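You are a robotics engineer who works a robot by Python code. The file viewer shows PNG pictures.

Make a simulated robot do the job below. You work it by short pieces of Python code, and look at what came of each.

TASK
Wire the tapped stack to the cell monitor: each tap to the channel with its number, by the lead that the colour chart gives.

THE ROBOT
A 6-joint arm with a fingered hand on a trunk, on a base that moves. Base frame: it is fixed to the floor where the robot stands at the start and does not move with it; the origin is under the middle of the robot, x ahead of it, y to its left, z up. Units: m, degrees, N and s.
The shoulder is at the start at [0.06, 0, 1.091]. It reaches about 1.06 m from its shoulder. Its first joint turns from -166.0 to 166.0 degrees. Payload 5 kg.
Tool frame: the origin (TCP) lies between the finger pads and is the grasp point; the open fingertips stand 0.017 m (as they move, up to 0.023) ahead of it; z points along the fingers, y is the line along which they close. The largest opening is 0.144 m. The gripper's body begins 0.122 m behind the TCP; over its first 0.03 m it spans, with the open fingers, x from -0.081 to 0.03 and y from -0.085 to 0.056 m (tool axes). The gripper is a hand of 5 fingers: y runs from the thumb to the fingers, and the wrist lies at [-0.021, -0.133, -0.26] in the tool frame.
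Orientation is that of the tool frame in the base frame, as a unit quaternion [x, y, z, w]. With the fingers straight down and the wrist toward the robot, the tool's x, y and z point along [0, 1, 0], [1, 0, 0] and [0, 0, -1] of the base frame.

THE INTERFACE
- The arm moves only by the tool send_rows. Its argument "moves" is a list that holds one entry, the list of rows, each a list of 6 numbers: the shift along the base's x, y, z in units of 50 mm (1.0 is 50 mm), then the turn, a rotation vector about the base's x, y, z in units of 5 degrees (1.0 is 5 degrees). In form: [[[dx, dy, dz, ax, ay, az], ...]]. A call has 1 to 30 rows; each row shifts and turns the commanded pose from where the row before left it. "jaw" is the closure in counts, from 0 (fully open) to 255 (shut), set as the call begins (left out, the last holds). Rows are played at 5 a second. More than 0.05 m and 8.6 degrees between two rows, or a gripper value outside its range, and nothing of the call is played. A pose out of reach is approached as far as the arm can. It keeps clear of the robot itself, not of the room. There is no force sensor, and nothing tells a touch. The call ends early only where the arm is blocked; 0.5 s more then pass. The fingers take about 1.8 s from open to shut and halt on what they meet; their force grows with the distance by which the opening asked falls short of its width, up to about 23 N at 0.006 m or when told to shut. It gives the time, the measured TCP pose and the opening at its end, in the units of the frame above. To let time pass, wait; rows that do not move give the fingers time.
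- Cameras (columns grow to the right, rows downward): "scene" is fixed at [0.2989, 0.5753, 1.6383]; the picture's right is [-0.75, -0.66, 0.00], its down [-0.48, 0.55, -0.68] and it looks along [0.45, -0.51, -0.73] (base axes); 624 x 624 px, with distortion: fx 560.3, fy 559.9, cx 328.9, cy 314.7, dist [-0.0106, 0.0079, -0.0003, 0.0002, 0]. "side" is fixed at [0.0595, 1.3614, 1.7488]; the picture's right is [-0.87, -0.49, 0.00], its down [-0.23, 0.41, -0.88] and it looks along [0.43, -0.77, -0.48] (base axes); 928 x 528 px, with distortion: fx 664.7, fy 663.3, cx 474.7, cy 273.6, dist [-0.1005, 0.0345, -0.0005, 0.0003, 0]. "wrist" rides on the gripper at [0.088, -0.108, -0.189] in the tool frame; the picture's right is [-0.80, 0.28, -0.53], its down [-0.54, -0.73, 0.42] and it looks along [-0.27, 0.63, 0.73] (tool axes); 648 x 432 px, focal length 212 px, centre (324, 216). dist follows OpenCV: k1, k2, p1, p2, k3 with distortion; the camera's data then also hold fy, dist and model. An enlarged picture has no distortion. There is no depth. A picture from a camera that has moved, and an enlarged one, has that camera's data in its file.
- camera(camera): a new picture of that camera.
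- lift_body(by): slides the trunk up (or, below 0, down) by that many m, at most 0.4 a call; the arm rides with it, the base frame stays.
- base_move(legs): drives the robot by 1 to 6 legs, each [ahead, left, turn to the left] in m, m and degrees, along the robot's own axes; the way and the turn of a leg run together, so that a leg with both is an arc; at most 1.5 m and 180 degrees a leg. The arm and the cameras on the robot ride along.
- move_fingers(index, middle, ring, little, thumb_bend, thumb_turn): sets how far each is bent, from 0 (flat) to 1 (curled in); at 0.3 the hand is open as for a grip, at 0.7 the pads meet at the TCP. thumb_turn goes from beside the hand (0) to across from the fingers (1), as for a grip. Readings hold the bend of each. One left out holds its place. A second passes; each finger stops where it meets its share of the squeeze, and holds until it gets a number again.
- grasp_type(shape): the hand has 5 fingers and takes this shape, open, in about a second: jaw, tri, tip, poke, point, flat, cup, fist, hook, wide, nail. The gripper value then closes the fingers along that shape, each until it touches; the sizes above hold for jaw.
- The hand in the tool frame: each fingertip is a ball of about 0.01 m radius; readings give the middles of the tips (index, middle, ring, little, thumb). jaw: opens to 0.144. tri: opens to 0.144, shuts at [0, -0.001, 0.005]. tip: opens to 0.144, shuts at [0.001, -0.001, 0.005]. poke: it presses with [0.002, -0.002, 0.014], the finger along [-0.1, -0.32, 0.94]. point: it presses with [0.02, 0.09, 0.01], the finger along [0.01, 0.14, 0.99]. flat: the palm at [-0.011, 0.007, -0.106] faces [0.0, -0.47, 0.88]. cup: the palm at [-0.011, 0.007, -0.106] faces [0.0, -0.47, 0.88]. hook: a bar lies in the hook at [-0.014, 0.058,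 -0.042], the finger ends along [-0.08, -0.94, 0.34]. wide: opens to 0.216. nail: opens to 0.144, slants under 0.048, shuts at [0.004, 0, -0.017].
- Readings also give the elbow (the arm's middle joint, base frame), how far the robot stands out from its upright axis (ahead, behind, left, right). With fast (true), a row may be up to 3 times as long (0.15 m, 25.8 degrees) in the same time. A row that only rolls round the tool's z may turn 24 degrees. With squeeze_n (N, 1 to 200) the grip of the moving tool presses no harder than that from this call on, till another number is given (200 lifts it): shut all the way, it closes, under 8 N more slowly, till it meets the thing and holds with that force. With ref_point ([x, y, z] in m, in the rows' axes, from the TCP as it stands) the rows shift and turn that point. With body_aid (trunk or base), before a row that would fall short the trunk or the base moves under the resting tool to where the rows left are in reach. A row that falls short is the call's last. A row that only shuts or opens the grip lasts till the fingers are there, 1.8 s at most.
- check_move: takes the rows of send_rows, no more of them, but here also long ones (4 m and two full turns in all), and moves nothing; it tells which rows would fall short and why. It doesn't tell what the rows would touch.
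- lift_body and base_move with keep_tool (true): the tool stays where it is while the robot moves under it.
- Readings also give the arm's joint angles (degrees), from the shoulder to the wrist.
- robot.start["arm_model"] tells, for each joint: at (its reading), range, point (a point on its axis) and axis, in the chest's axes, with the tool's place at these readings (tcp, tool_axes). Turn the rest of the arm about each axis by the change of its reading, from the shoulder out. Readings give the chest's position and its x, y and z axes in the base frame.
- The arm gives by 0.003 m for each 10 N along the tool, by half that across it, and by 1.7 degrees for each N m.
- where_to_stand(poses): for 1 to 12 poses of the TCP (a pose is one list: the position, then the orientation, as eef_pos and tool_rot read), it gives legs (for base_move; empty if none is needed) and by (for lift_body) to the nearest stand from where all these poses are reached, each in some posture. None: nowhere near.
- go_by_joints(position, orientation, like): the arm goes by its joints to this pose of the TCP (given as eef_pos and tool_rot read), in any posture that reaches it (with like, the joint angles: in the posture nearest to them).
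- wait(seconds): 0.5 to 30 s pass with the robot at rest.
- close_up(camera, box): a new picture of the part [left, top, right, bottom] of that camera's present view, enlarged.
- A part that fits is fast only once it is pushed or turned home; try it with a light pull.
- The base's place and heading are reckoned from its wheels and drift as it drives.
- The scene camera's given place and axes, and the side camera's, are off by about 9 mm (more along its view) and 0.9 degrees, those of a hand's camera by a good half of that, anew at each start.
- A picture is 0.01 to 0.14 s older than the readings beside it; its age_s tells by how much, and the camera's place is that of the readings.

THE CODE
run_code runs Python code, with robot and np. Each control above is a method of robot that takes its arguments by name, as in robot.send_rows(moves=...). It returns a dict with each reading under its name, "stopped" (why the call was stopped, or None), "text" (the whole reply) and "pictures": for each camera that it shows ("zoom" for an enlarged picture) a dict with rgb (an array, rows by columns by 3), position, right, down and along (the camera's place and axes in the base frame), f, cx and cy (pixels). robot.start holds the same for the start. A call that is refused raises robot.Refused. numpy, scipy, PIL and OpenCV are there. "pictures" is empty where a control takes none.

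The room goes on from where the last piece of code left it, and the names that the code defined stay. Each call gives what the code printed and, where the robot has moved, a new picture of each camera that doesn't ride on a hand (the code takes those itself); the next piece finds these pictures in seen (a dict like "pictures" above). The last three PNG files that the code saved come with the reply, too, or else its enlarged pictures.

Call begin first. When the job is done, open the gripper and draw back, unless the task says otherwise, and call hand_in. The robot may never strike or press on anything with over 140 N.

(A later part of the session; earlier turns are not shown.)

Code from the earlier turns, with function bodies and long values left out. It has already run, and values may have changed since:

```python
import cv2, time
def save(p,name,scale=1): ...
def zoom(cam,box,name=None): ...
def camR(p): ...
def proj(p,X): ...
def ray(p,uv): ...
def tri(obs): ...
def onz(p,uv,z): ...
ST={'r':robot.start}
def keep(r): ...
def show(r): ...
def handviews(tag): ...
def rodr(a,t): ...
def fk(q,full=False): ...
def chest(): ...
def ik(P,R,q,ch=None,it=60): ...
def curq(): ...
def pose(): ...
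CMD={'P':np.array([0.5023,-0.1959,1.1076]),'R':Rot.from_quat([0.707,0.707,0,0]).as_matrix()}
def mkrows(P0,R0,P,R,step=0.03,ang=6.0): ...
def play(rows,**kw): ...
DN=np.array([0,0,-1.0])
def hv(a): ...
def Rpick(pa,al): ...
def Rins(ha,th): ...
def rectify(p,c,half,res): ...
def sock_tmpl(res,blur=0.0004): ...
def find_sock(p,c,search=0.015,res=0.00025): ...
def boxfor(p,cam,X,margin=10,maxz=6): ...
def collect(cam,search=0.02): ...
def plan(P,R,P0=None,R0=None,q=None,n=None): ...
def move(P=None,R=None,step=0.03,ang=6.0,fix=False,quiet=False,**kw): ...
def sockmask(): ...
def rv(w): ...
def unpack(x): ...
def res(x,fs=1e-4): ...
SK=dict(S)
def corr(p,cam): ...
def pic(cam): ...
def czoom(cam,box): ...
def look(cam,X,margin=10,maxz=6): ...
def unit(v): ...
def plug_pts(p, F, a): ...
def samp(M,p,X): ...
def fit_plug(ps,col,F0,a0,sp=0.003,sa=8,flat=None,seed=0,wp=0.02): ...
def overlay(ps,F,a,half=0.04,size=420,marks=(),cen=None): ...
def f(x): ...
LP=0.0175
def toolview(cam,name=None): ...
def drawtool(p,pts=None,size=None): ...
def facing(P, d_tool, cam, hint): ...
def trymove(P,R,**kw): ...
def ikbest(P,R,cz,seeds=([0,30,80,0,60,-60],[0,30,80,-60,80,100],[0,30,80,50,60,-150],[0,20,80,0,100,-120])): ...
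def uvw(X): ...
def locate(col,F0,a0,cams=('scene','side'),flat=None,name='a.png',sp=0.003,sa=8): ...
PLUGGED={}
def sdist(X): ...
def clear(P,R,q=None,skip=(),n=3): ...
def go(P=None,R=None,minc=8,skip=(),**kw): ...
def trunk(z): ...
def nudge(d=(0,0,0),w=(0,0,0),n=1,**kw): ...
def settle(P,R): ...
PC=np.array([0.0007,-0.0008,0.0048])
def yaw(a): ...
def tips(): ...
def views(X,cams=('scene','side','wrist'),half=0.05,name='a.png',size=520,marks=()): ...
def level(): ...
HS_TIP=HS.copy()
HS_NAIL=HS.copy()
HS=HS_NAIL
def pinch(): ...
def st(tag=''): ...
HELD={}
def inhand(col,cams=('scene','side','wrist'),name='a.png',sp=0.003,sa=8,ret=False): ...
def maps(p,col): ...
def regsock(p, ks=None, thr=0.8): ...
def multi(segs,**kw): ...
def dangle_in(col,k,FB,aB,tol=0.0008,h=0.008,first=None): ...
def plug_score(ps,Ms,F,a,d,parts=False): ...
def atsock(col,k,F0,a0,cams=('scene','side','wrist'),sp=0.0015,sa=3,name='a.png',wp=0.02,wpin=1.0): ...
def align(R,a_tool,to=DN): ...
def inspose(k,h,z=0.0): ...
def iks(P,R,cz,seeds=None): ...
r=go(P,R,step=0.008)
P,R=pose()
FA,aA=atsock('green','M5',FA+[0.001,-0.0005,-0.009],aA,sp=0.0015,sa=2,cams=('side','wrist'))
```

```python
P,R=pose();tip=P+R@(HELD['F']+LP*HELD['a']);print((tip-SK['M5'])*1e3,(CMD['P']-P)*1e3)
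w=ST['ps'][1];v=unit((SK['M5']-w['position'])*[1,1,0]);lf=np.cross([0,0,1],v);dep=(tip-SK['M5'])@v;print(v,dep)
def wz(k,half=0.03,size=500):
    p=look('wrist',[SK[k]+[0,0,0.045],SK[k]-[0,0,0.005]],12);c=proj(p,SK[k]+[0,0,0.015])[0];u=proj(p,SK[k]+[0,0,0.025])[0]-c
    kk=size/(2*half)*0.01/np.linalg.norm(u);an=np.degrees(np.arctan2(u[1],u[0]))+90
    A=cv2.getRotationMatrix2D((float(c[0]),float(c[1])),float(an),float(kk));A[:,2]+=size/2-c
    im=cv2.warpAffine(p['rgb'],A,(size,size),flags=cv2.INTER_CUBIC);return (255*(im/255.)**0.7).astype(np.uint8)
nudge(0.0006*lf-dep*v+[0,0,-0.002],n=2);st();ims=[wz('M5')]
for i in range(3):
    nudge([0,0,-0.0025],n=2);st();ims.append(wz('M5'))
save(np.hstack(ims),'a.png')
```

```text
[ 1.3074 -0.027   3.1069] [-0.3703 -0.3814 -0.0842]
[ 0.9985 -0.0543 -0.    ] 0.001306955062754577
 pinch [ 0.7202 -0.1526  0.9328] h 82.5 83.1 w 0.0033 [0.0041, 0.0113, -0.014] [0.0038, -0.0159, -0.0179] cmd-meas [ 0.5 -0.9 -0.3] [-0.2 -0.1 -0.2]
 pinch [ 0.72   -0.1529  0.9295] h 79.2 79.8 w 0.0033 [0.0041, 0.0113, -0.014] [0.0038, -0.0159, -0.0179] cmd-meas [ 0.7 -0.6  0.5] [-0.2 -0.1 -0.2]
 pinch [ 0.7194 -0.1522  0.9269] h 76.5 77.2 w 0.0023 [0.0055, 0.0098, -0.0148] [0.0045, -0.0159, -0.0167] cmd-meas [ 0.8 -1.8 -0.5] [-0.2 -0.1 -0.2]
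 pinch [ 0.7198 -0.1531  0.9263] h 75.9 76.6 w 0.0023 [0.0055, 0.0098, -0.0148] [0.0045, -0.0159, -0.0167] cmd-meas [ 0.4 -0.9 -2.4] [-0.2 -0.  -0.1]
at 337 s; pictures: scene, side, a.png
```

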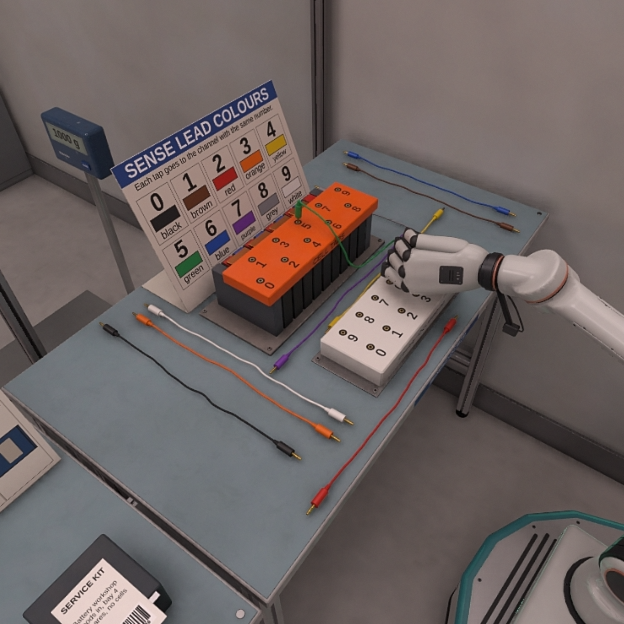

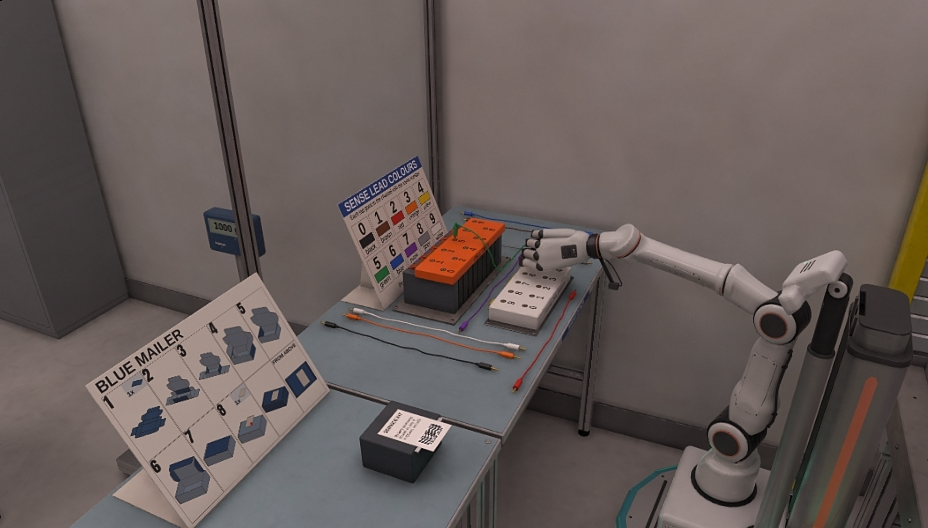

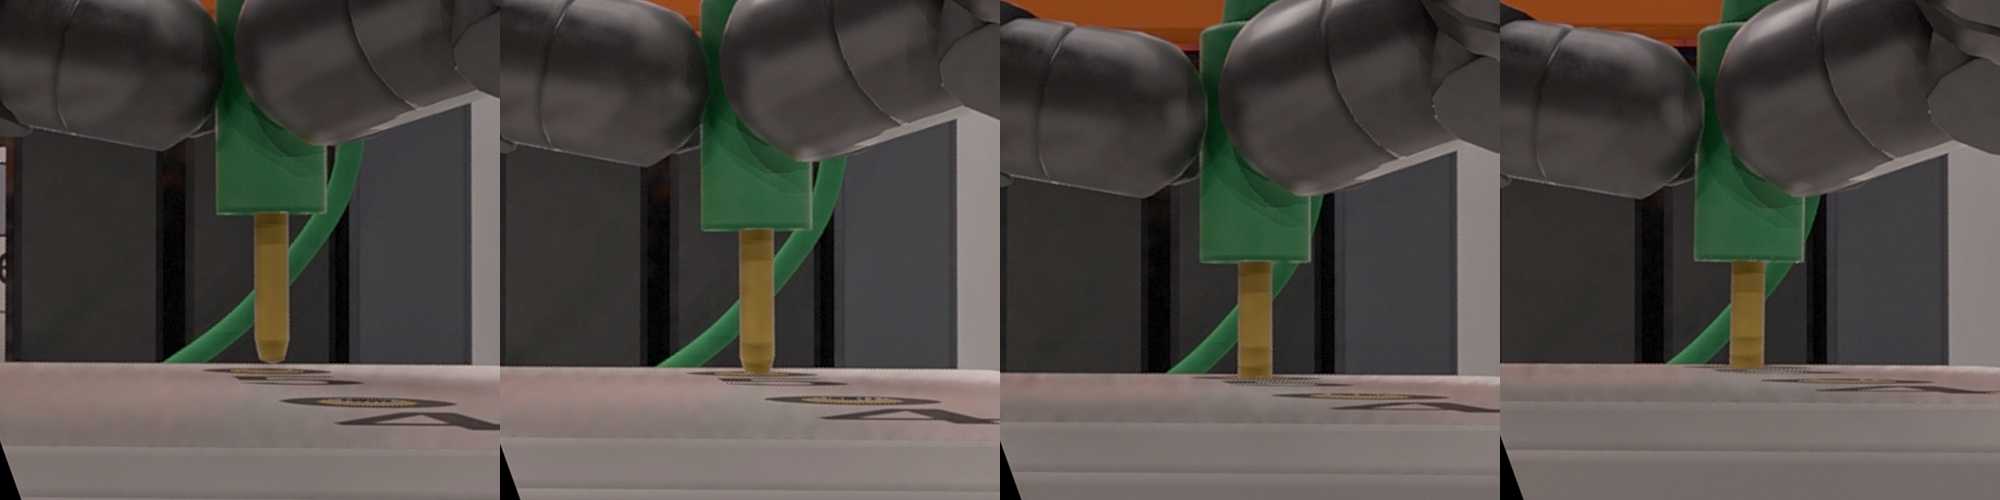

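```python
ims=[]
for i in range(4):
    nudge([0,0,-0.002],n=2);st();ims.append(wz('M5'))
save(np.hstack(ims),'a.png')
```

```text
pinch [ 0.7195 -0.154   0.9233] h 72.3 74.3 w 0.0027 [0.0055, 0.0098, -0.0148] [0.0031, -0.0159, -0.0167] cmd-meas [ 0.8 -0.1 -0.8] [-0.2 -0.1 -0.2]
 pinch [ 0.7185 -0.1528  0.9218] h 71.8 71.7 w 0.0035 [0.0051, 0.0096, -0.0162] [0.0045, -0.0158, -0.0171] cmd-meas [ 0.9 -0.8 -1.4] [-0.2 -0.1 -0.2]
 pinch [ 0.7191 -0.1532  0.9197] h 69.7 69.6 w 0.0032 [0.0051, 0.0096, -0.0162] [0.0045, -0.0158, -0.0171] cmd-meas [ 0.3 -0.4 -1.3] [-0.2 -0.1 -0.2]
 pinch [ 0.7203 -0.153   0.9187] h 68.7 68.6 w 0.0031 [0.0051, 0.0096, -0.0162] [0.0045, -0.0158, -0.0171] cmd-meas [-0.9 -0.6 -2.3] [-0.2 -0.1 -0.2]
at 340 s; pictures: scene, side, a.png
```

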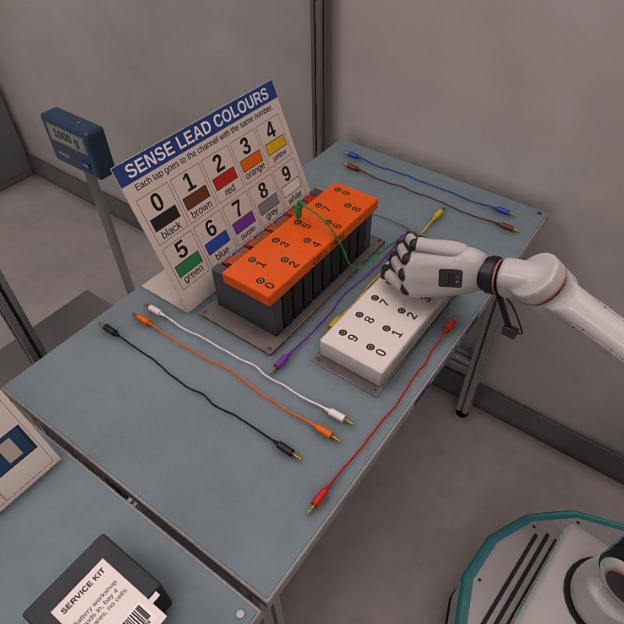

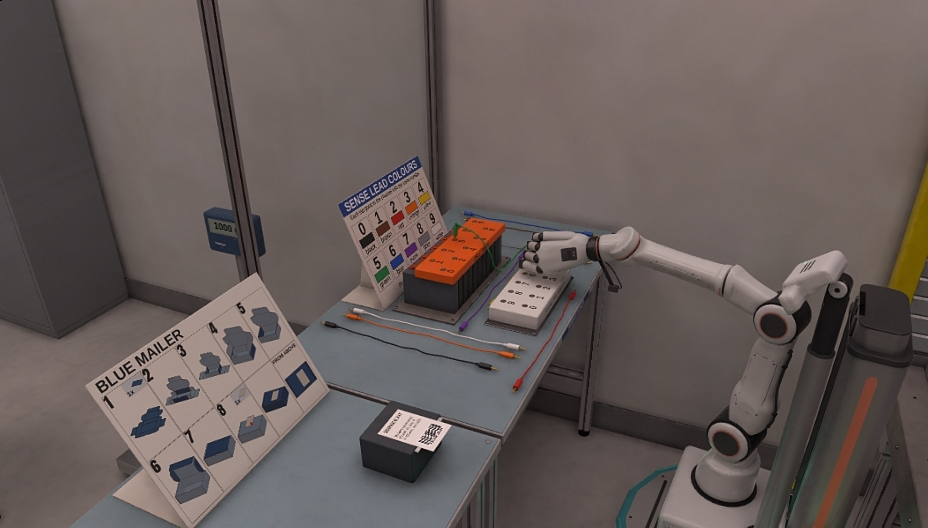

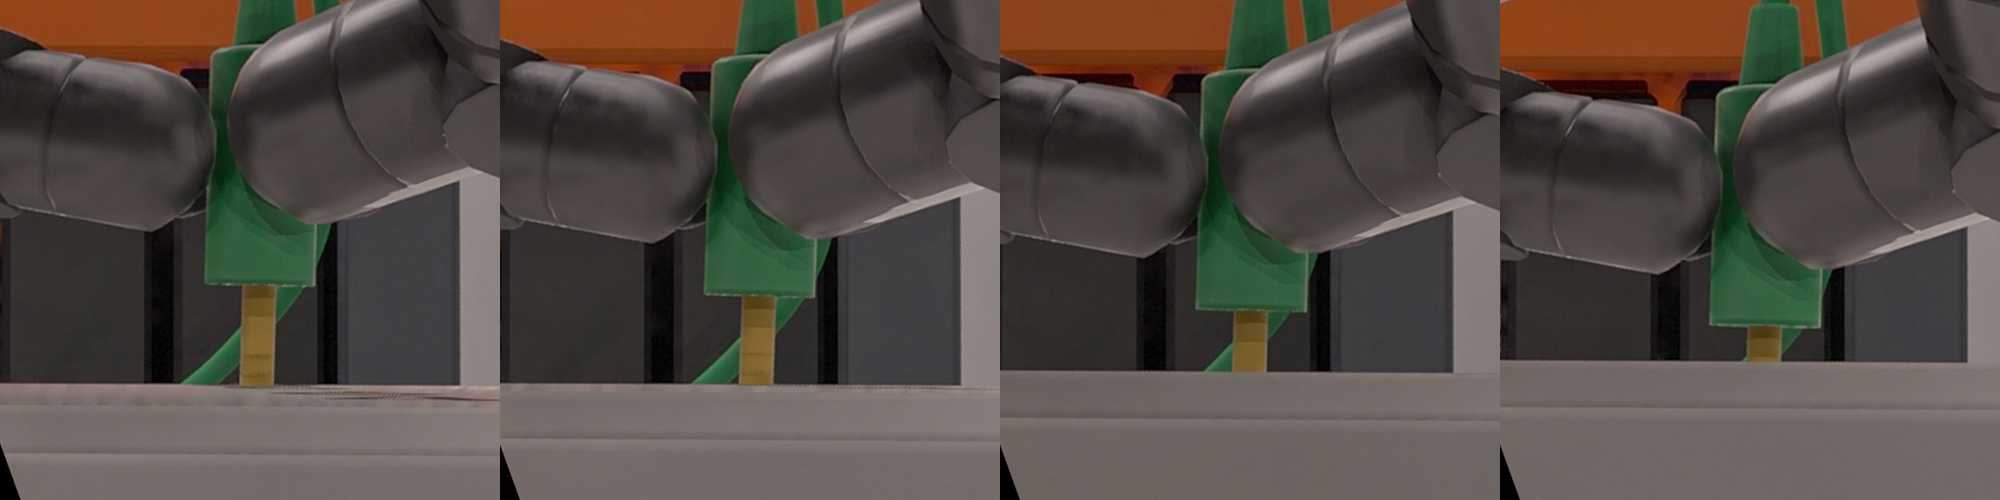

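```python
print(clear(CMD['P']-[0,0,0.008],CMD['R'],curq(),n=8))
ims=[]
for i in range(5):
    nudge([0,0,-0.002],n=2);st()
    if i>0: ims.append(wz('M5'))
save(np.hstack(ims),'a.png')
```

```text
[(1, 'tIP', 'monitor'), (3, 'itip', 'monitor'), (4, 'ttip', 'monitor'), (6, 'iDIP', 'monitor'), (7, 'tMCP', 'monitor'), (7, 'thenar', 'monitor'), (11, 'iPIP', 'monitor'), (21, 'iMCP', 'monitor')]
 pinch [ 0.7181 -0.1523  0.9166] h 66.8 66.4 w 0.0031 [0.004, 0.0096, -0.016] [0.0044, -0.0162, -0.0187] cmd-meas [ 0.8 -1.3 -1.5] [-0.2 -0.1 -0.2]
 pinch [ 0.7195 -0.1524  0.9158] h 65.8 65.7 w 0.003 [0.004, 0.0096, -0.016] [0.0038, -0.015, -0.0177] cmd-meas [ 0.2 -1.  -2.5] [-0.2 -0.1 -0.2]
 pinch [ 0.7202 -0.1523  0.9123] h 62.3 62.2 w 0.003 [0.004, 0.0096, -0.016] [0.0038, -0.015, -0.0177] cmd-meas [-0.5 -1.1 -1. ] [-0.2 -0.1 -0.2]
 pinch [ 0.7178 -0.1521  0.9105] h 59.8 61.3 w 0.003 [0.0056, 0.0104, -0.016] [0.0034, -0.0158, -0.0171] cmd-meas [ 2.  -1.3 -1.9] [-0.2 -0.1 -0.2]
 pinch [ 0.7203 -0.1509  0.9097] h 59.4 60.0 w 0.0029 [0.0044, 0.0097, -0.0149] [0.0038, -0.0141, -0.0179] cmd-meas [-0.  -2.3 -2.7] [-0.5 -0.1 -0.2]
at 345 s; pictures: scene, side, a.png
```

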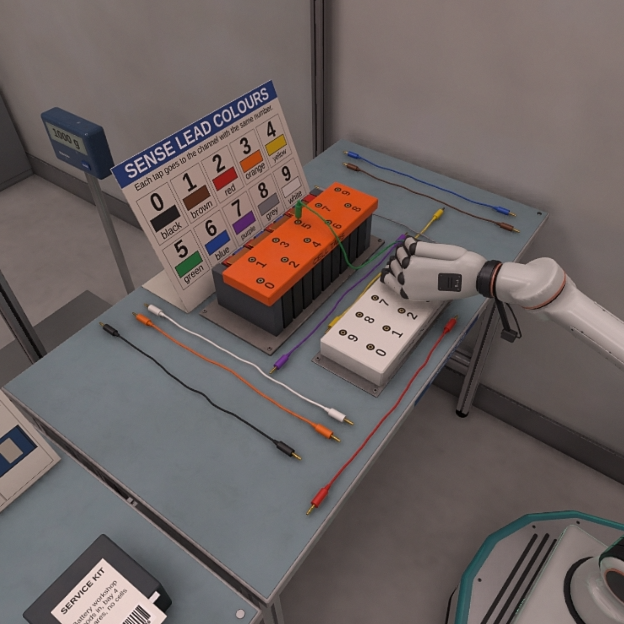

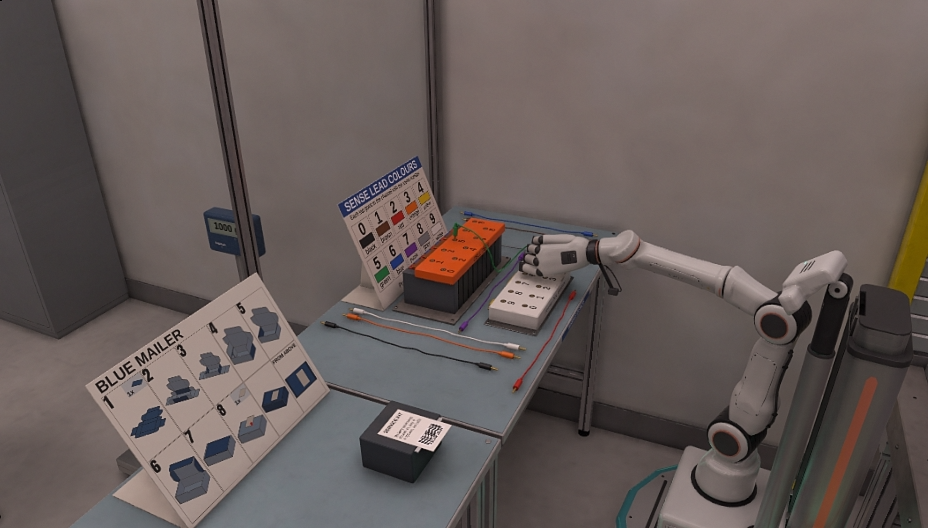

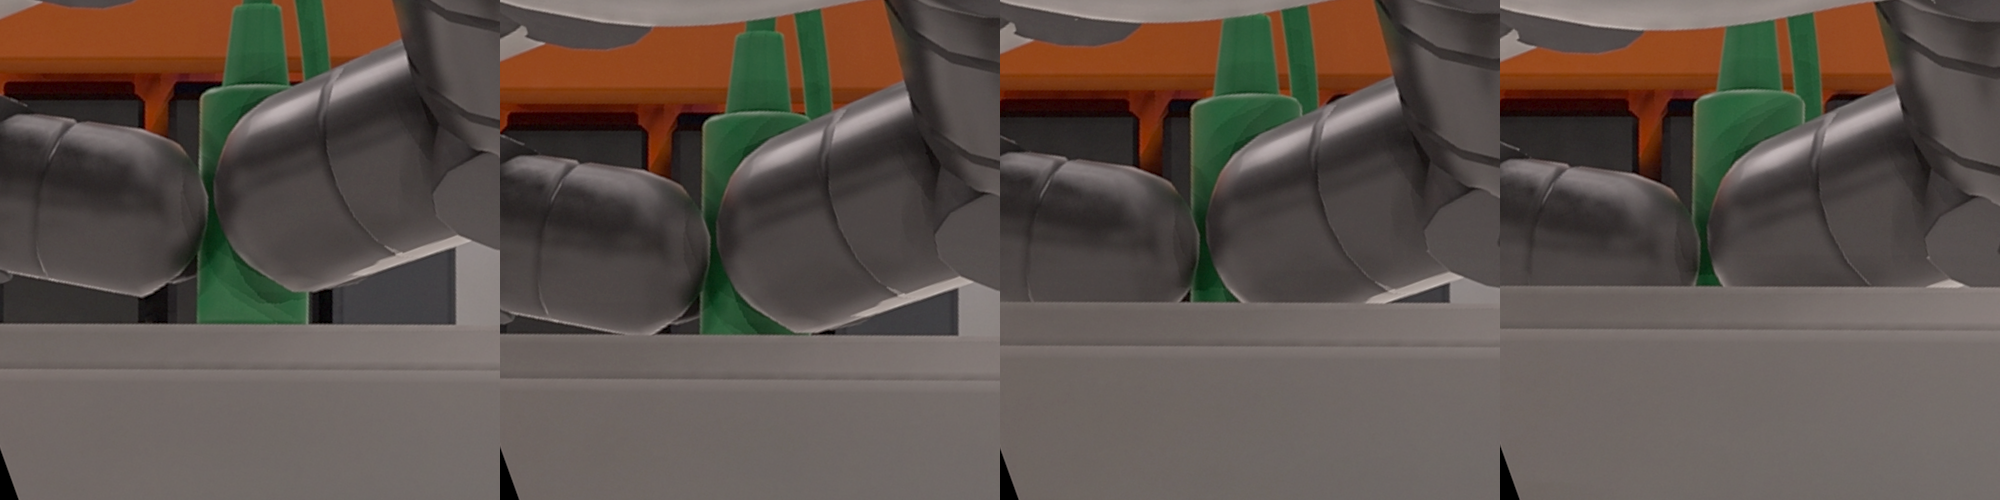

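```python
nudge([0,0,0.003]);nudge(n=2,jaw=215);st()
nudge(-0.03*hv(-32)+[0,0,0.015],n=4);nudge(-0.02*hv(-32)+[0,0,0.08],n=4)
trunk(0.9);go([0.66,-0.12,1.08],Rins(-50,25));keep(robot.wait(seconds=0.5))
FA,aA=atsock('green','M5',SK['M5']+[0,0,0.001],DN,sp=0.002,sa=2,wpin=0);print('gap',(FA-SK['M5'])*1e3)
views([0.83,-0.1,0.97],half=0.13,name='b.png',size=600);
```

```text
pinch [ 0.7222 -0.1506  0.911 ] h 60.7 61.2 w 0.0223 [0.0039, 0.0217, -0.0151] [0.0021, -0.023, -0.0167] cmd-meas [-0.4 -1.6 -0.1] [-0.4  0.  -0. ]
Traceback (most recent call last):
  File "code53", line 4, in <module>
    trunk(0.9);go([0.66,-0.12,1.08],Rins(-50,25));keep(robot.wait(seconds=0.5))
    ~~~~~^^^^^
  File "code24", line 35, in trunk
    if not ok: raise RuntimeError('trunk ik')
               ^^^^^^^^^^^^^^^^^^^^^^^^^^^^^^
RuntimeError: trunk ik
at 350 s; pictures: scene, side
```

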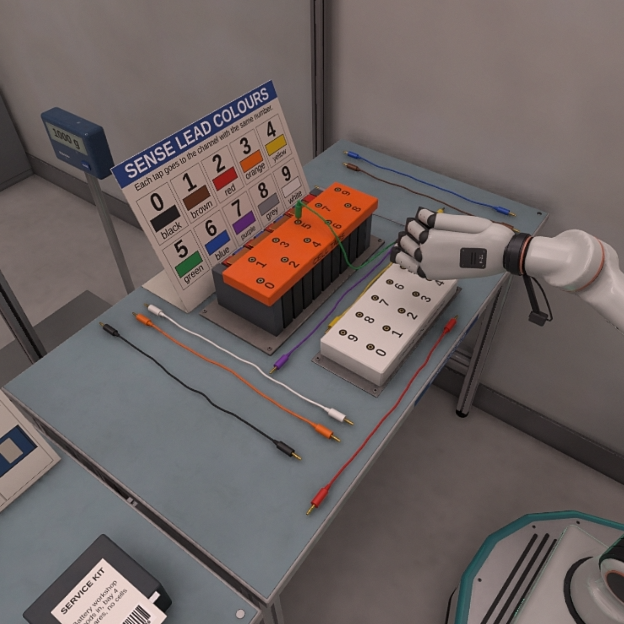

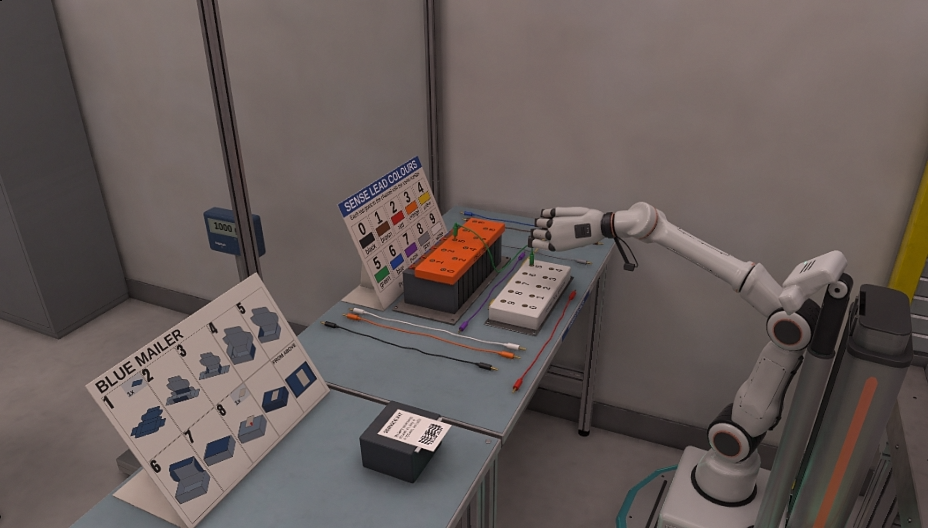

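```python
go([0.69,-0.12,1.05],Rins(-40,40));trunk(0.9);go([0.70,-0.10,1.14],Rins(-50,20));keep(robot.wait(seconds=0.5))
FA,aA=atsock('green','M5',SK['M5']+[0,0,0.001],DN,sp=0.002,sa=2,wpin=0);print('gap',(FA-SK['M5'])*1e3)
views([0.83,-0.1,0.97],half=0.13,name='b.png',size=600);
```

```text
M5 tip-socket [  0.18  -0.63 -12.71] tilt [-0.3  0. ] [(0.04, 0.73), (0.05, 0.72), (0.09, 0.51)] [[('M3', 0.97), ('M4', 0.98), ('M6', 0.98)]]
gap [ 0.2742 -0.639   4.7928]
at 358 s; pictures: scene, side, a.png, b.png
```

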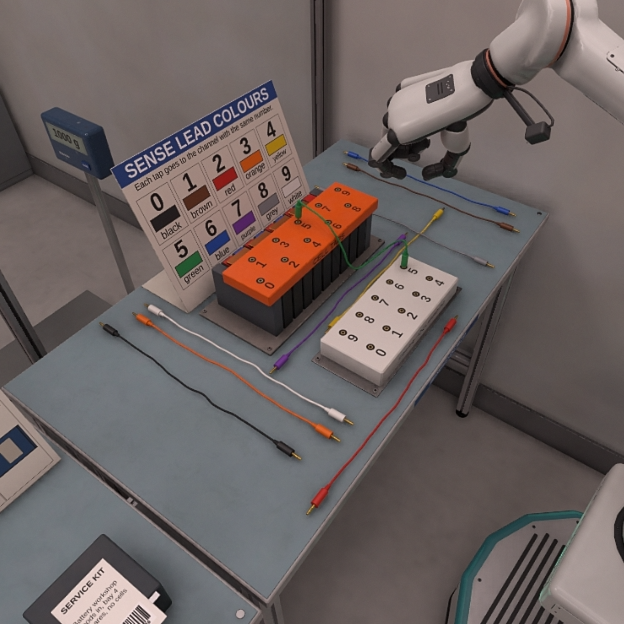

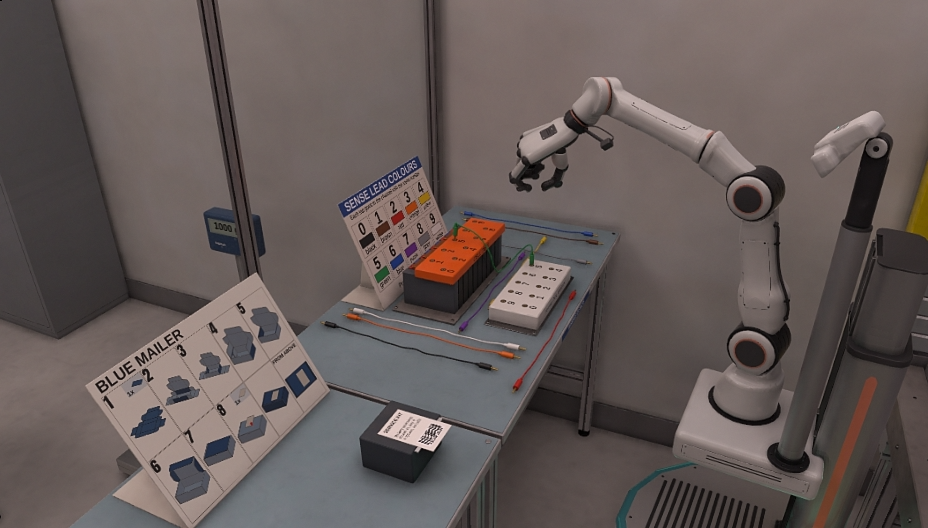

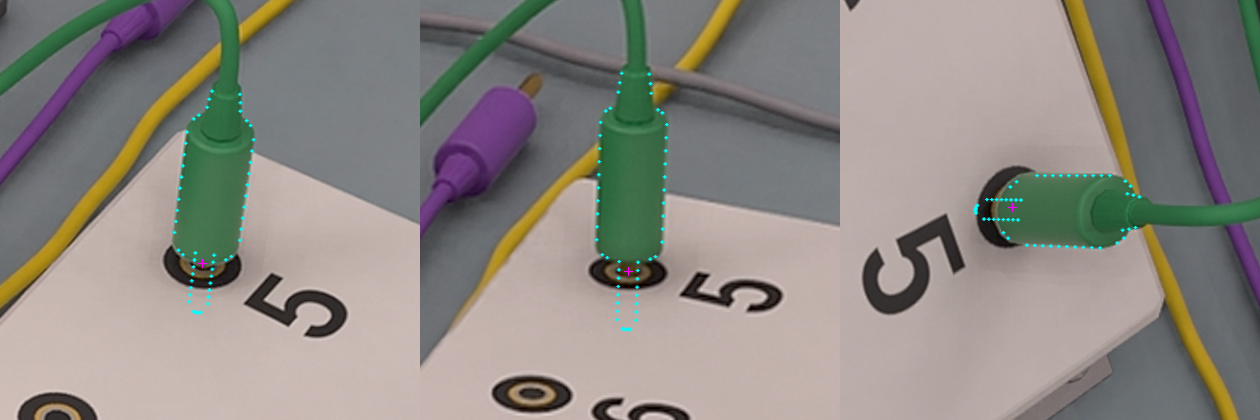

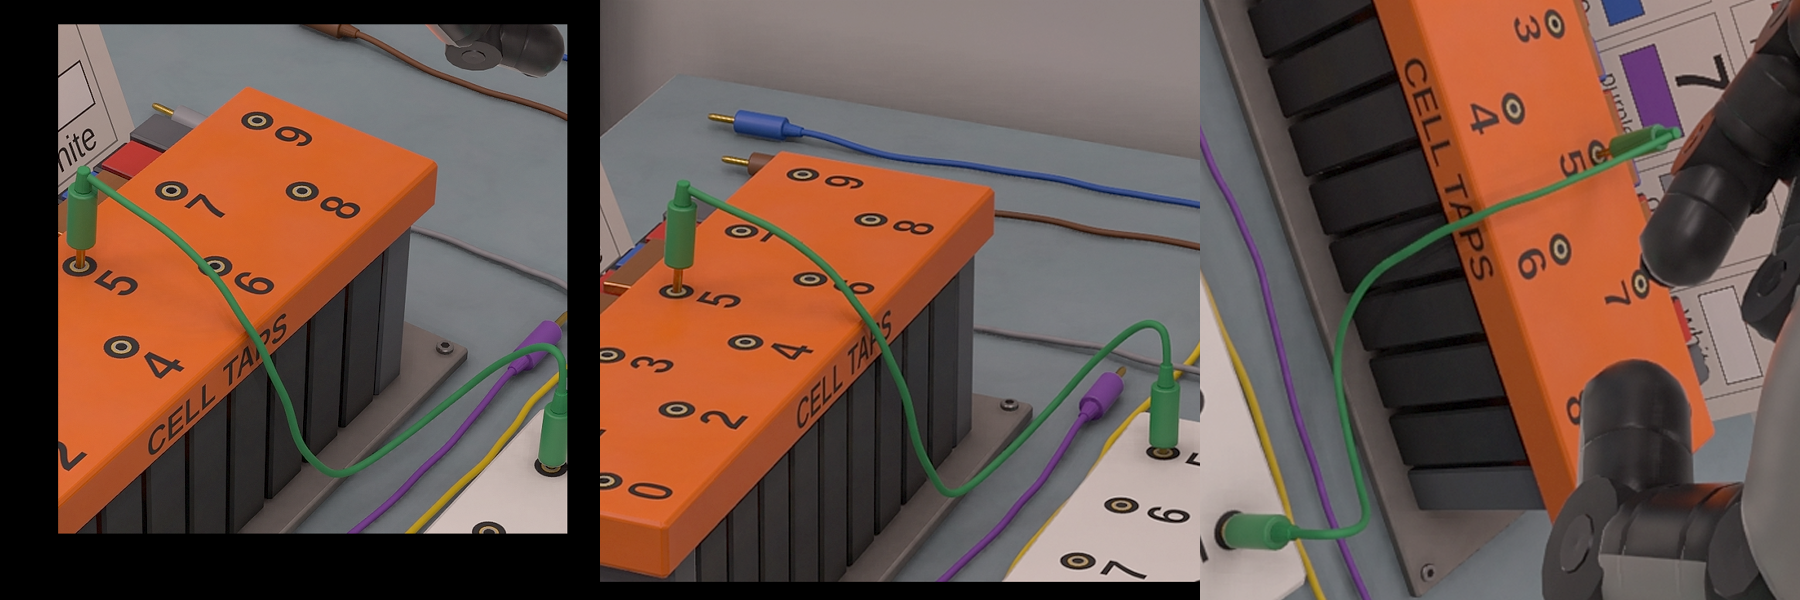

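```python
def shape(s,jaw):
    global HS
    keep(robot.grasp_type(shape=s));nudge(n=1,jaw=jaw,squeeze_n=200);HS=HS_TIP if s=='tip' else HS_NAIL
shape('tip',205)
Rp=Rins(-60,10);G=FA+[0,0,0.021];G[:2]=SK['M5'][:2]
go(G-Rp@PC+[0,0,0.08],Rp);r=go(G-Rp@PC+[0,0,0.025],Rp);keep(robot.wait(seconds=0.5));print(r['joint angles'])
e=G-pinch();nudge(e,n=5);st();print(G)
v1=views(G,name=None,half=0.045,size=450)
nudge(n=2,jaw=255,squeeze_n=200);st('closed')
v2=views(G,name=None,half=0.045,size=450);save(np.vstack([v1,v2]),'a.png')
```

```text
[17.7, 12.6, 0.0, 86.6, 10.5, 59.8, -77.9]
 pinch [ 0.7269 -0.1553  0.9221] h 71.5 72.7 w 0.0298 [0.0013, 0.0228, 0.0048] [0.0001, -0.0244, 0.0039] cmd-meas [ 0.8 -0.1 -1.5] [ 0.1 -0.2 -0. ]
[ 0.7284 -0.157   0.9213]
closed pinch [ 0.7249 -0.1544  0.9208] h 69.8 71.9 w 0.0071 [0.0044, 0.0114, 0.006] [0.0013, -0.0162, 0.0045] cmd-meas [ 0.5 -0.1 -1.5] [-0.  -0.2 -0. ]
at 368 s; pictures: scene, side, a.png
```

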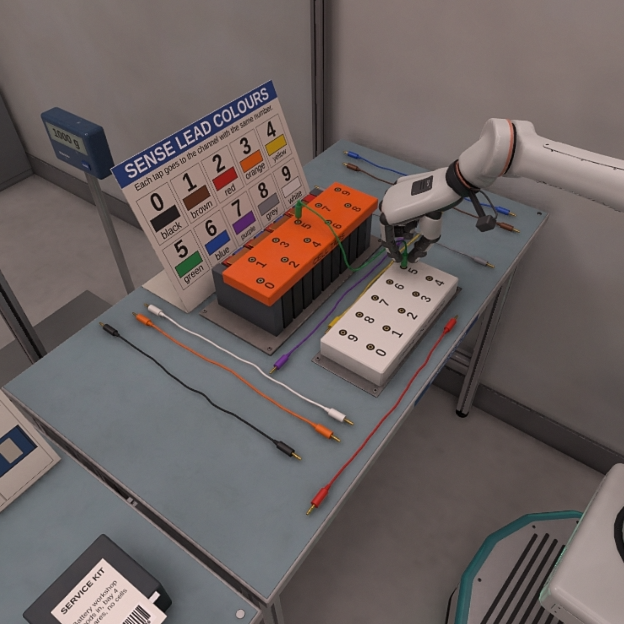

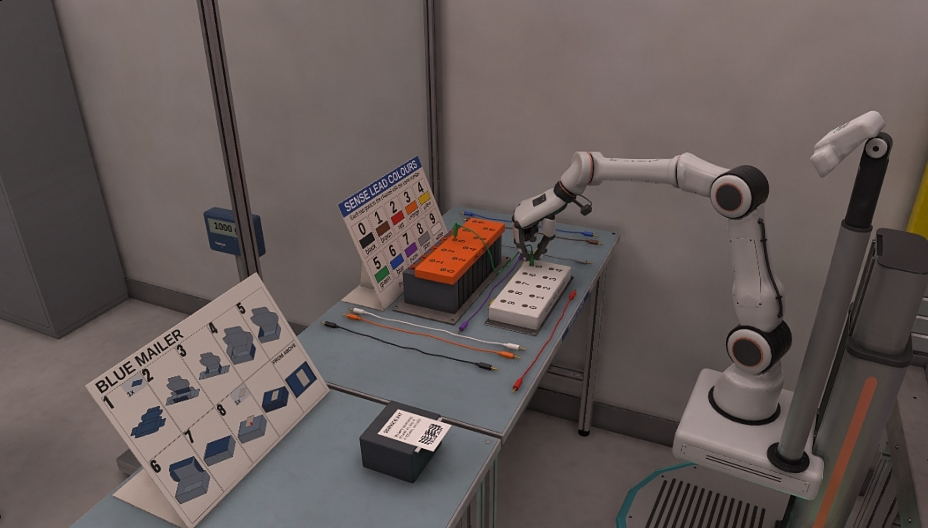

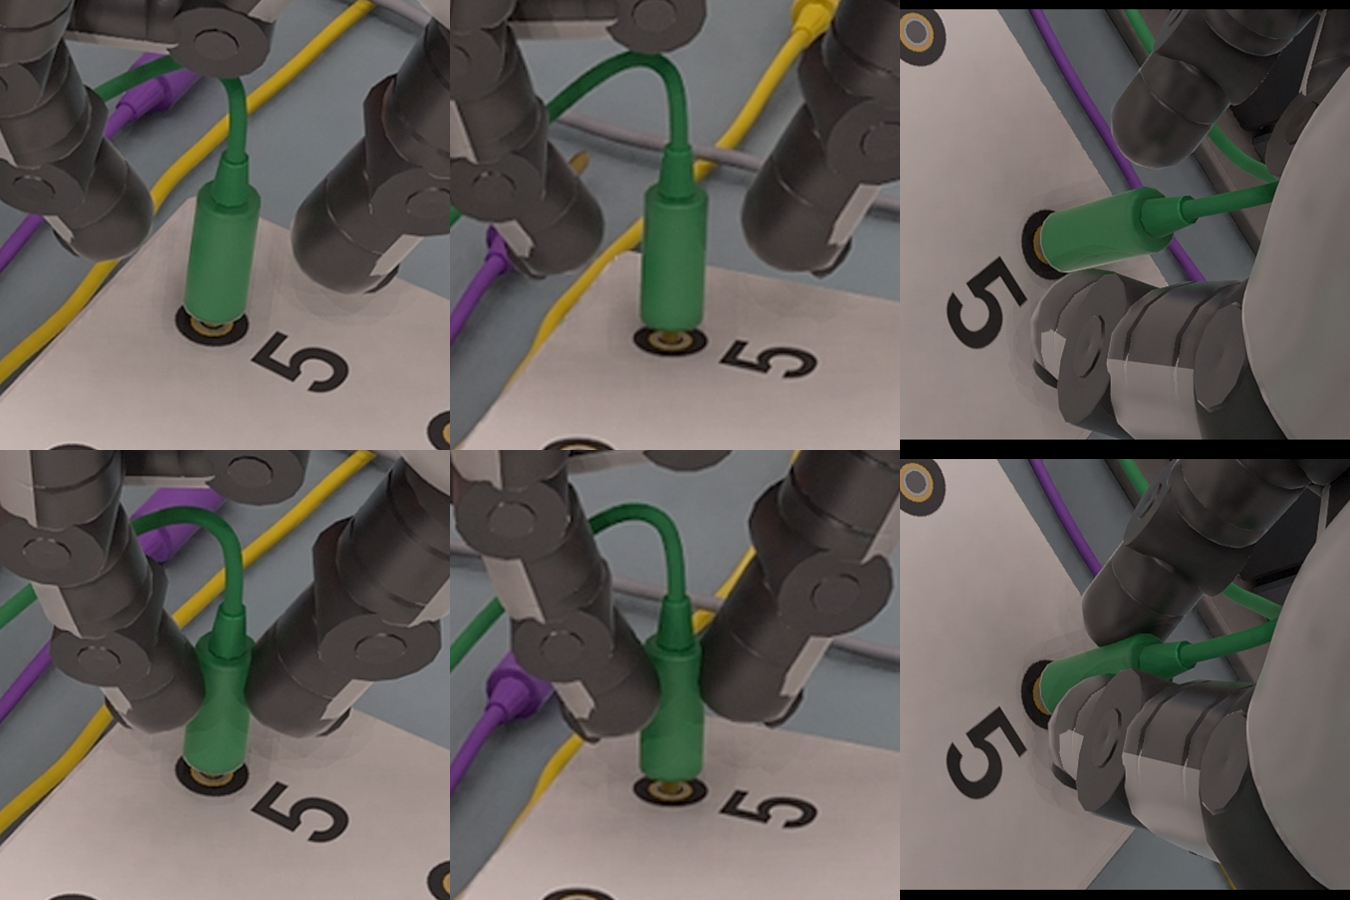

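```python
nudge(n=1,jaw=215);e=G-pinch();print(e);nudge([0.0018,-0.0022,-0.001],n=2);st()
nudge(n=2,jaw=255,squeeze_n=200);st('closed')
def sv(k,half=0.03,size=400,cam='side'):
    X=SK[k]+[0,0,0.018];p=look(cam,X);return overlay([p],None,None,half,size,(),X)
ims=[sv('M5')]
for i in range(4):
    nudge([0,0,-0.0025],n=2);st();ims.append(sv('M5'))
save(np.hstack(ims),'a.png')
```

```text
[ 0.0007 -0.0011  0.    ]
 pinch [ 0.7306 -0.1584  0.921 ] h 70.4 71.5 w 0.0213 [-0.0001, 0.0208, 0.0055] [-0.0002, -0.0224, 0.0046] cmd-meas [-0.6 -0.  -1.9] [-0.1 -0.3 -0. ]
closed pinch [ 0.7289 -0.159   0.9209] h 69.8 71.9 w 0.0077 [0.0021, 0.0112, 0.0047] [-0.0032, -0.0146, 0.0035] cmd-meas [ 0.4 -0.  -0.8] [-0.2 -0.2 -0. ]
 pinch [ 0.7292 -0.1605  0.9227] h 70.9 74.5 w 0.0066 [0.0019, 0.0107, 0.0047] [-0.0069, -0.0156, 0.0026] cmd-meas [ 0.4 -0.5 -4.4] [-0.4 -0.3 -0. ]
 pinch [ 0.7288 -0.1606  0.9226] h 70.8 74.4 w 0.0067 [0.0019, 0.0107, 0.0047] [-0.0064, -0.0164, 0.0024] cmd-meas [ 0.4 -0.4 -6.7] [-0.3 -0.  -0. ]
 pinch [ 0.7296 -0.1598  0.9213] h 69.5 73.1 w 0.0065 [0.0019, 0.0107, 0.0047] [-0.0064, -0.0164, 0.0024] cmd-meas [-0.4 -1.2 -7.9] [-0.3 -0.  -0. ]
 pinch [ 0.7293 -0.1594  0.9191] h 67.8 70.5 w 0.0068 [0.0019, 0.0107, 0.0047] [-0.0068, -0.0159, 0.0034] cmd-meas [ 0.2 -1.7 -8.7] [-0.2  0.  -0. ]
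at 375 s; pictures: scene, side, a.png
```

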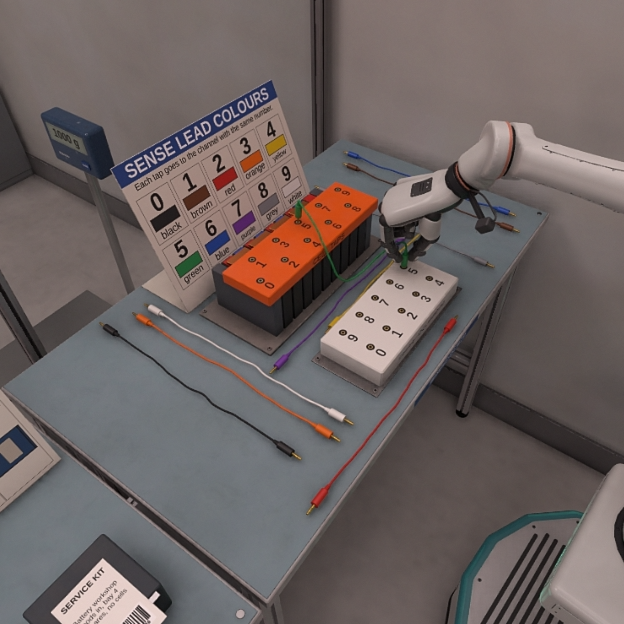

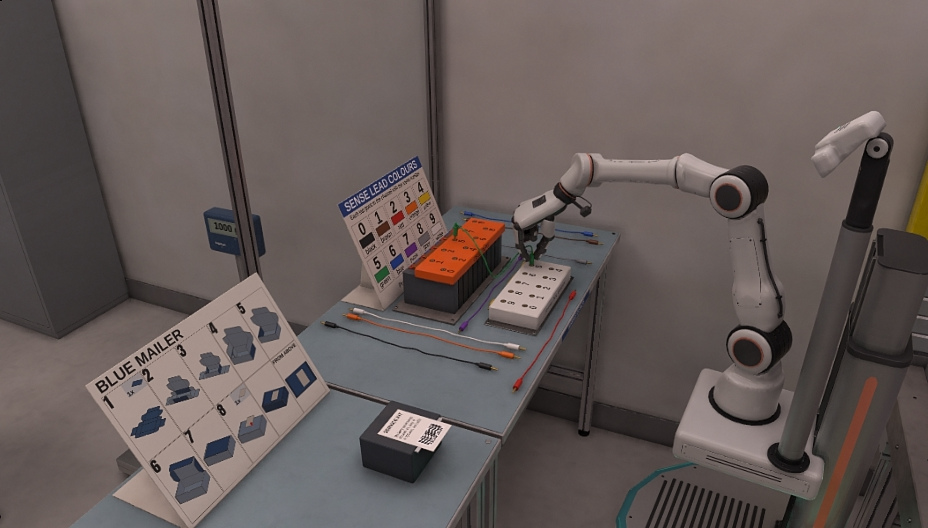

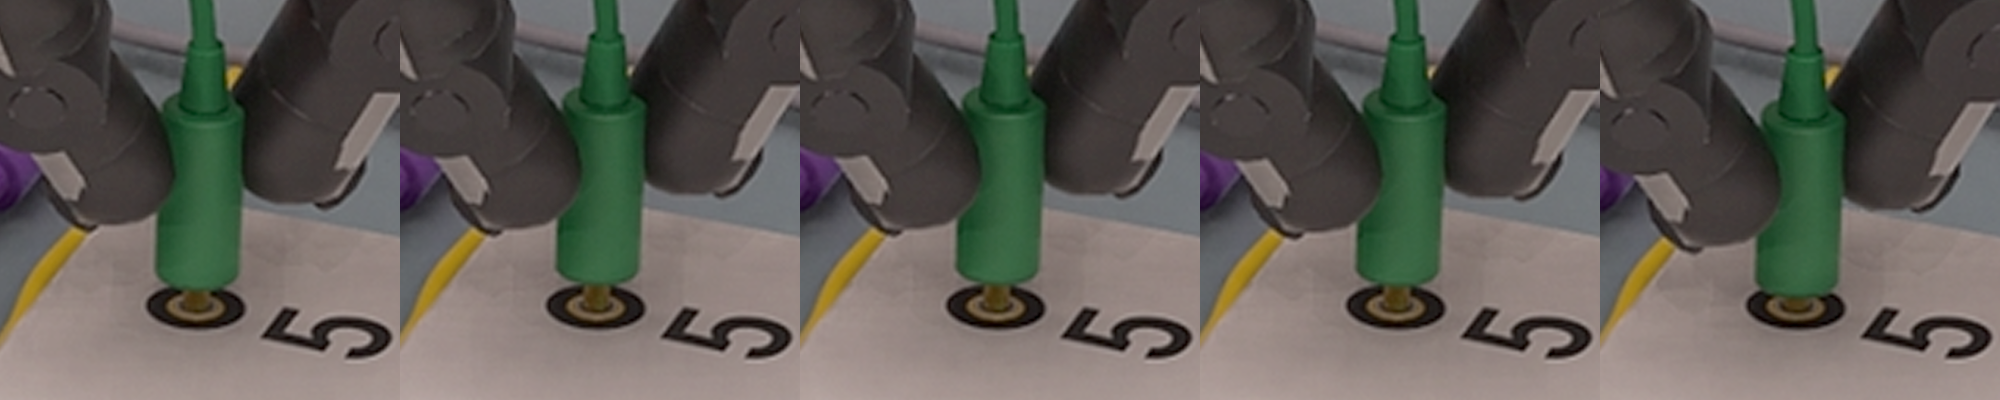

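```python
ims=[]
for i in range(4):
    nudge([0,0,-0.002],n=2);st();ims.append(sv('M5'))
save(np.hstack(ims),'a.png')
```

```text
pinch [ 0.7288 -0.1593  0.9163] h 64.7 67.8 w 0.0068 [0.0019, 0.0107, 0.0047] [-0.0057, -0.0157, 0.0029] cmd-meas [ 0.5 -1.2 -7.7] [-0.1 -0.  -0. ]
 pinch [ 0.7292 -0.1589  0.9148] h 63.3 66.3 w 0.0068 [0.0019, 0.0107, 0.0047] [-0.0073, -0.0152, 0.0033] cmd-meas [ 0.7 -2.2 -8.3] [-0.1 -0.  -0. ]
 pinch [ 0.7294 -0.1589  0.9144] h 63.0 65.9 w 0.0067 [0.0019, 0.0107, 0.0047] [-0.0073, -0.0152, 0.0033] cmd-meas [ 0.5 -2.2 -9.9] [-0.1  0.1 -0. ]
 pinch [ 0.7295 -0.159   0.9143] h 62.9 65.8 w 0.0067 [0.0019, 0.0107, 0.0047] [-0.0073, -0.0152, 0.0033] cmd-meas [  0.5  -2.1 -11.8] [-0.   0.3 -0.1]
at 378 s; pictures: scene, side, a.png
```

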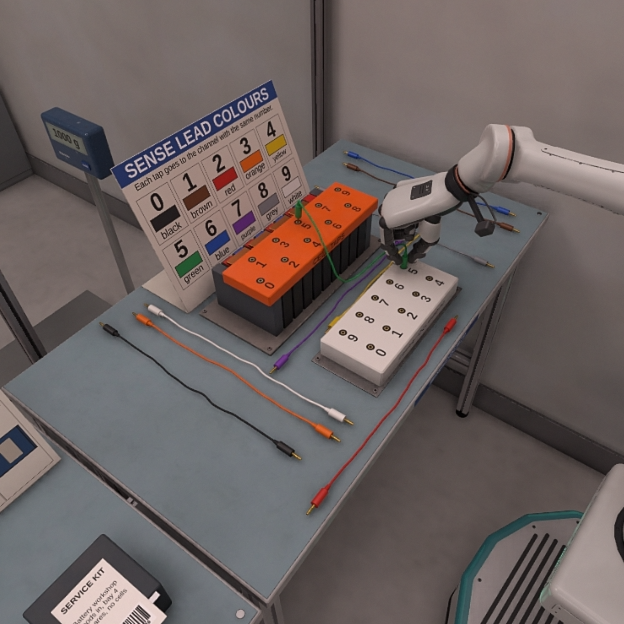

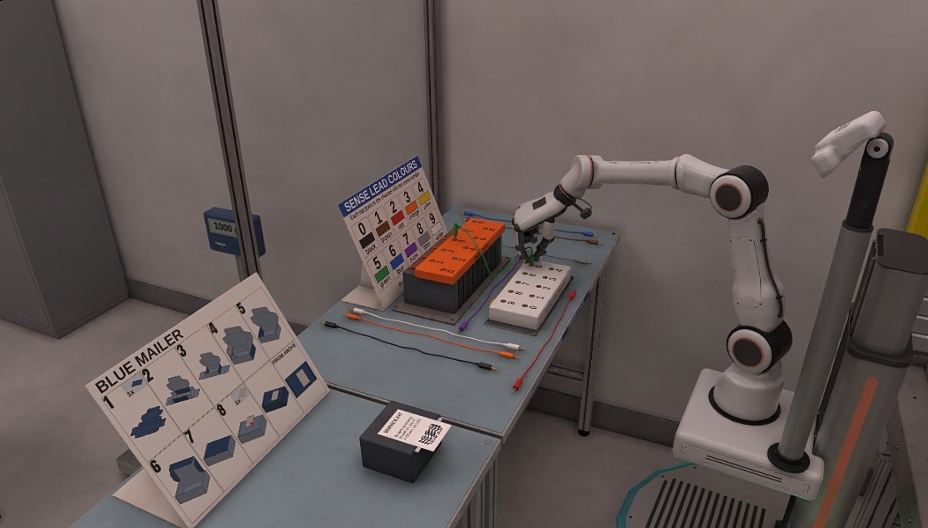

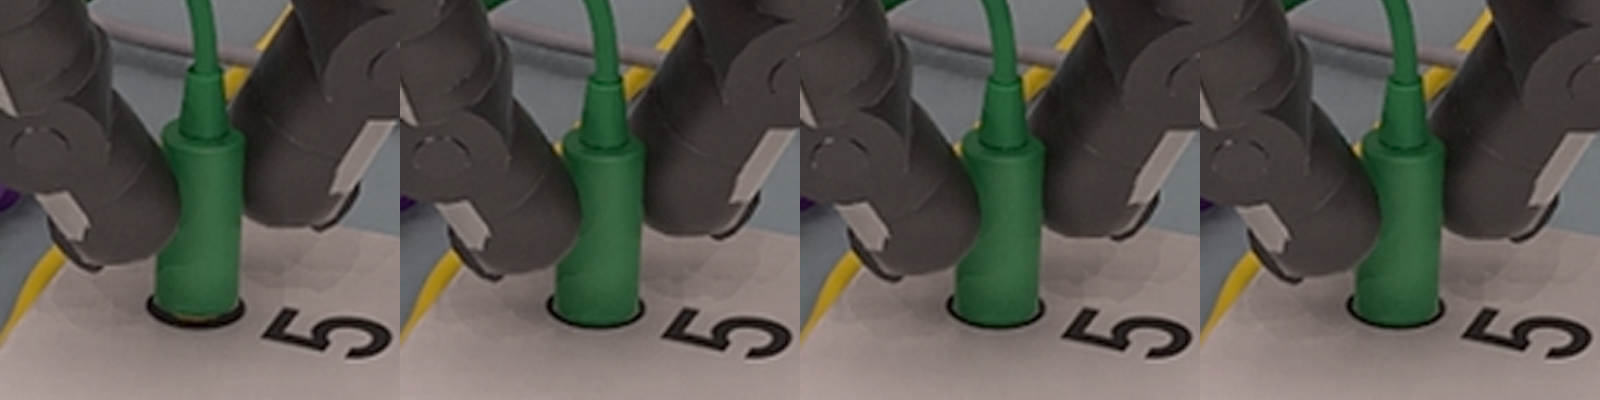

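```python
nudge([0,0,0.010],n=3);st();nudge(n=1,jaw=210);nudge([0,0,0.07],n=5)
go([0.78,-0.1,1.1]);keep(robot.wait(seconds=0.5))
FA,aA=atsock('green','M5',SK['M5']+[0,0,0.001],DN,sp=0.002,sa=2,wpin=0,name='b.png');print('gap',(FA-SK['M5'])*1e3);PLUGGED['M5']='green'
FB,aB=atsock('green','T5',SK['T5']+[0,0,LP-0.0035],DN,sp=0.002,sa=5,wpin=0.3,name='c.png')
for cz in (0.9,1.0,1.1):
  for h,th in ((-60,10),(-60,0),(-45,15),(-90,0)):
    Rp=Rins(h,th);G=FB-0.021*aB;print(cz,h,th,ikbest(G-Rp@PC,Rp,cz),ikbest(G-Rp@PC+[0,0,0.07],Rp,cz),clear(G-Rp@PC,Rp))
```

```text
pinch [ 0.7287 -0.159   0.9155] h 63.9 67.2 w 0.0068 [0.0019, 0.0107, 0.0047] [-0.0065, -0.0163, 0.0027] cmd-meas [ 0.5 -2.  -2.8] [-0.2 -0.1 -0. ]
M5 tip-socket [ -0.02   0.03 -17.4 ] tilt [ 0.  -0.4] [(0.01, 0.72), (0.01, 0.67), (0.05, 0.47)] [[('M6', 0.94)]]
gap [-0.0325  0.1506  0.0997]
T5 tip-socket [-1.    0.11 -3.4 ] tilt [3.9 0.5] [(0.18, 0.61), (0.4, 0.46), (0.15, 0.45)] [[('T3', 0.98)]]
0.9 -60 10 None None [(24, 'itip', 'lid'), (25, 'ttip', 'lid'), (39, 'itip', 'stack')]
0.9 -60 0 None None [(24, 'itip', 'lid'), (25, 'ttip', 'lid'), (39, 'itip', 'stack')]
0.9 -45 15 None None [(24, 'itip', 'lid'), (25, 'ttip', 'lid'), (39, 'itip', 'stack')]
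0.9 -90 0 None None [(24, 'itip', 'lid'), (25, 'ttip', 'lid'), (39, 'itip', 'stack')]
1.0 -60 10 [  4.2948  43.8243  44.7164  -2.5524  65.7837 -59.6438] [  4.2965  51.7892  20.8786 -11.1395  84.8305 -61.8945] [(24, 'itip', 'lid'), (25, 'ttip', 'lid'), (39, 'itip', 'stack')]
1.0 -60 0 [  7.4075  54.2681  26.7004  -0.8735  82.2945 -62.9423] None [(24, 'itip', 'lid'), (25, 'ttip', 'lid'), (39, 'itip', 'stack')]
1.0 -45 15 [  5.5581  43.9881  44.8838   4.1816  68.0758 -80.2389] [  5.56    51.5002  21.867   -4.811   86.031  -80.3403] [(24, 'itip', 'lid'), (25, 'ttip', 'lid'), (39, 'itip', 'stack')]
1.0 -90 0 [  2.3625  41.9112  47.8614 -15.3686  62.2545 -19.1771] [  2.364   47.3682  28.6547 -21.1937  79.1057 -24.4454] [(24, 'itip', 'lid'), (25, 'ttip', 'lid'), (39, 'itip', 'stack')]
1.1 -60 10 [  4.2923  43.8693  58.5799   5.8126  49.8383 -60.1781] [  4.294   43.1358  50.054    0.0768  60.3708 -59.5073] [(24, 'itip', 'lid'), (25, 'ttip', 'lid'), (39, 'itip', 'stack')]
1.1 -60 0 [  7.4045  50.3366  47.5919   9.4327  63.2655 -64.4538] [  7.4066  51.4424  35.9208   2.8488  74.9603 -63.069 ] [(24, 'itip', 'lid'), (25, 'ttip', 'lid'), (39, 'itip', 'stack')]
1.1 -45 15 [  5.5555  44.154   58.5467  13.5168  52.9851 -83.0482] [  5.5572  43.3402  50.1542   7.0802  62.9199 -80.8063] [(24, 'itip', 'lid'), (25, 'ttip', 'lid'), (39, 'itip', 'stack')]
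1.1 -90 0 [  2.3609  42.4185  60.9592 -10.1972  46.0422 -14.893 ] [  2.3619  41.4648  52.7716 -13.632   56.8971 -17.6802] [(24, 'itip', 'lid'), (25, 'ttip', 'lid'), (39, 'itip', 'stack')]
at 383 s; pictures: scene, side, b.png, c.png
```

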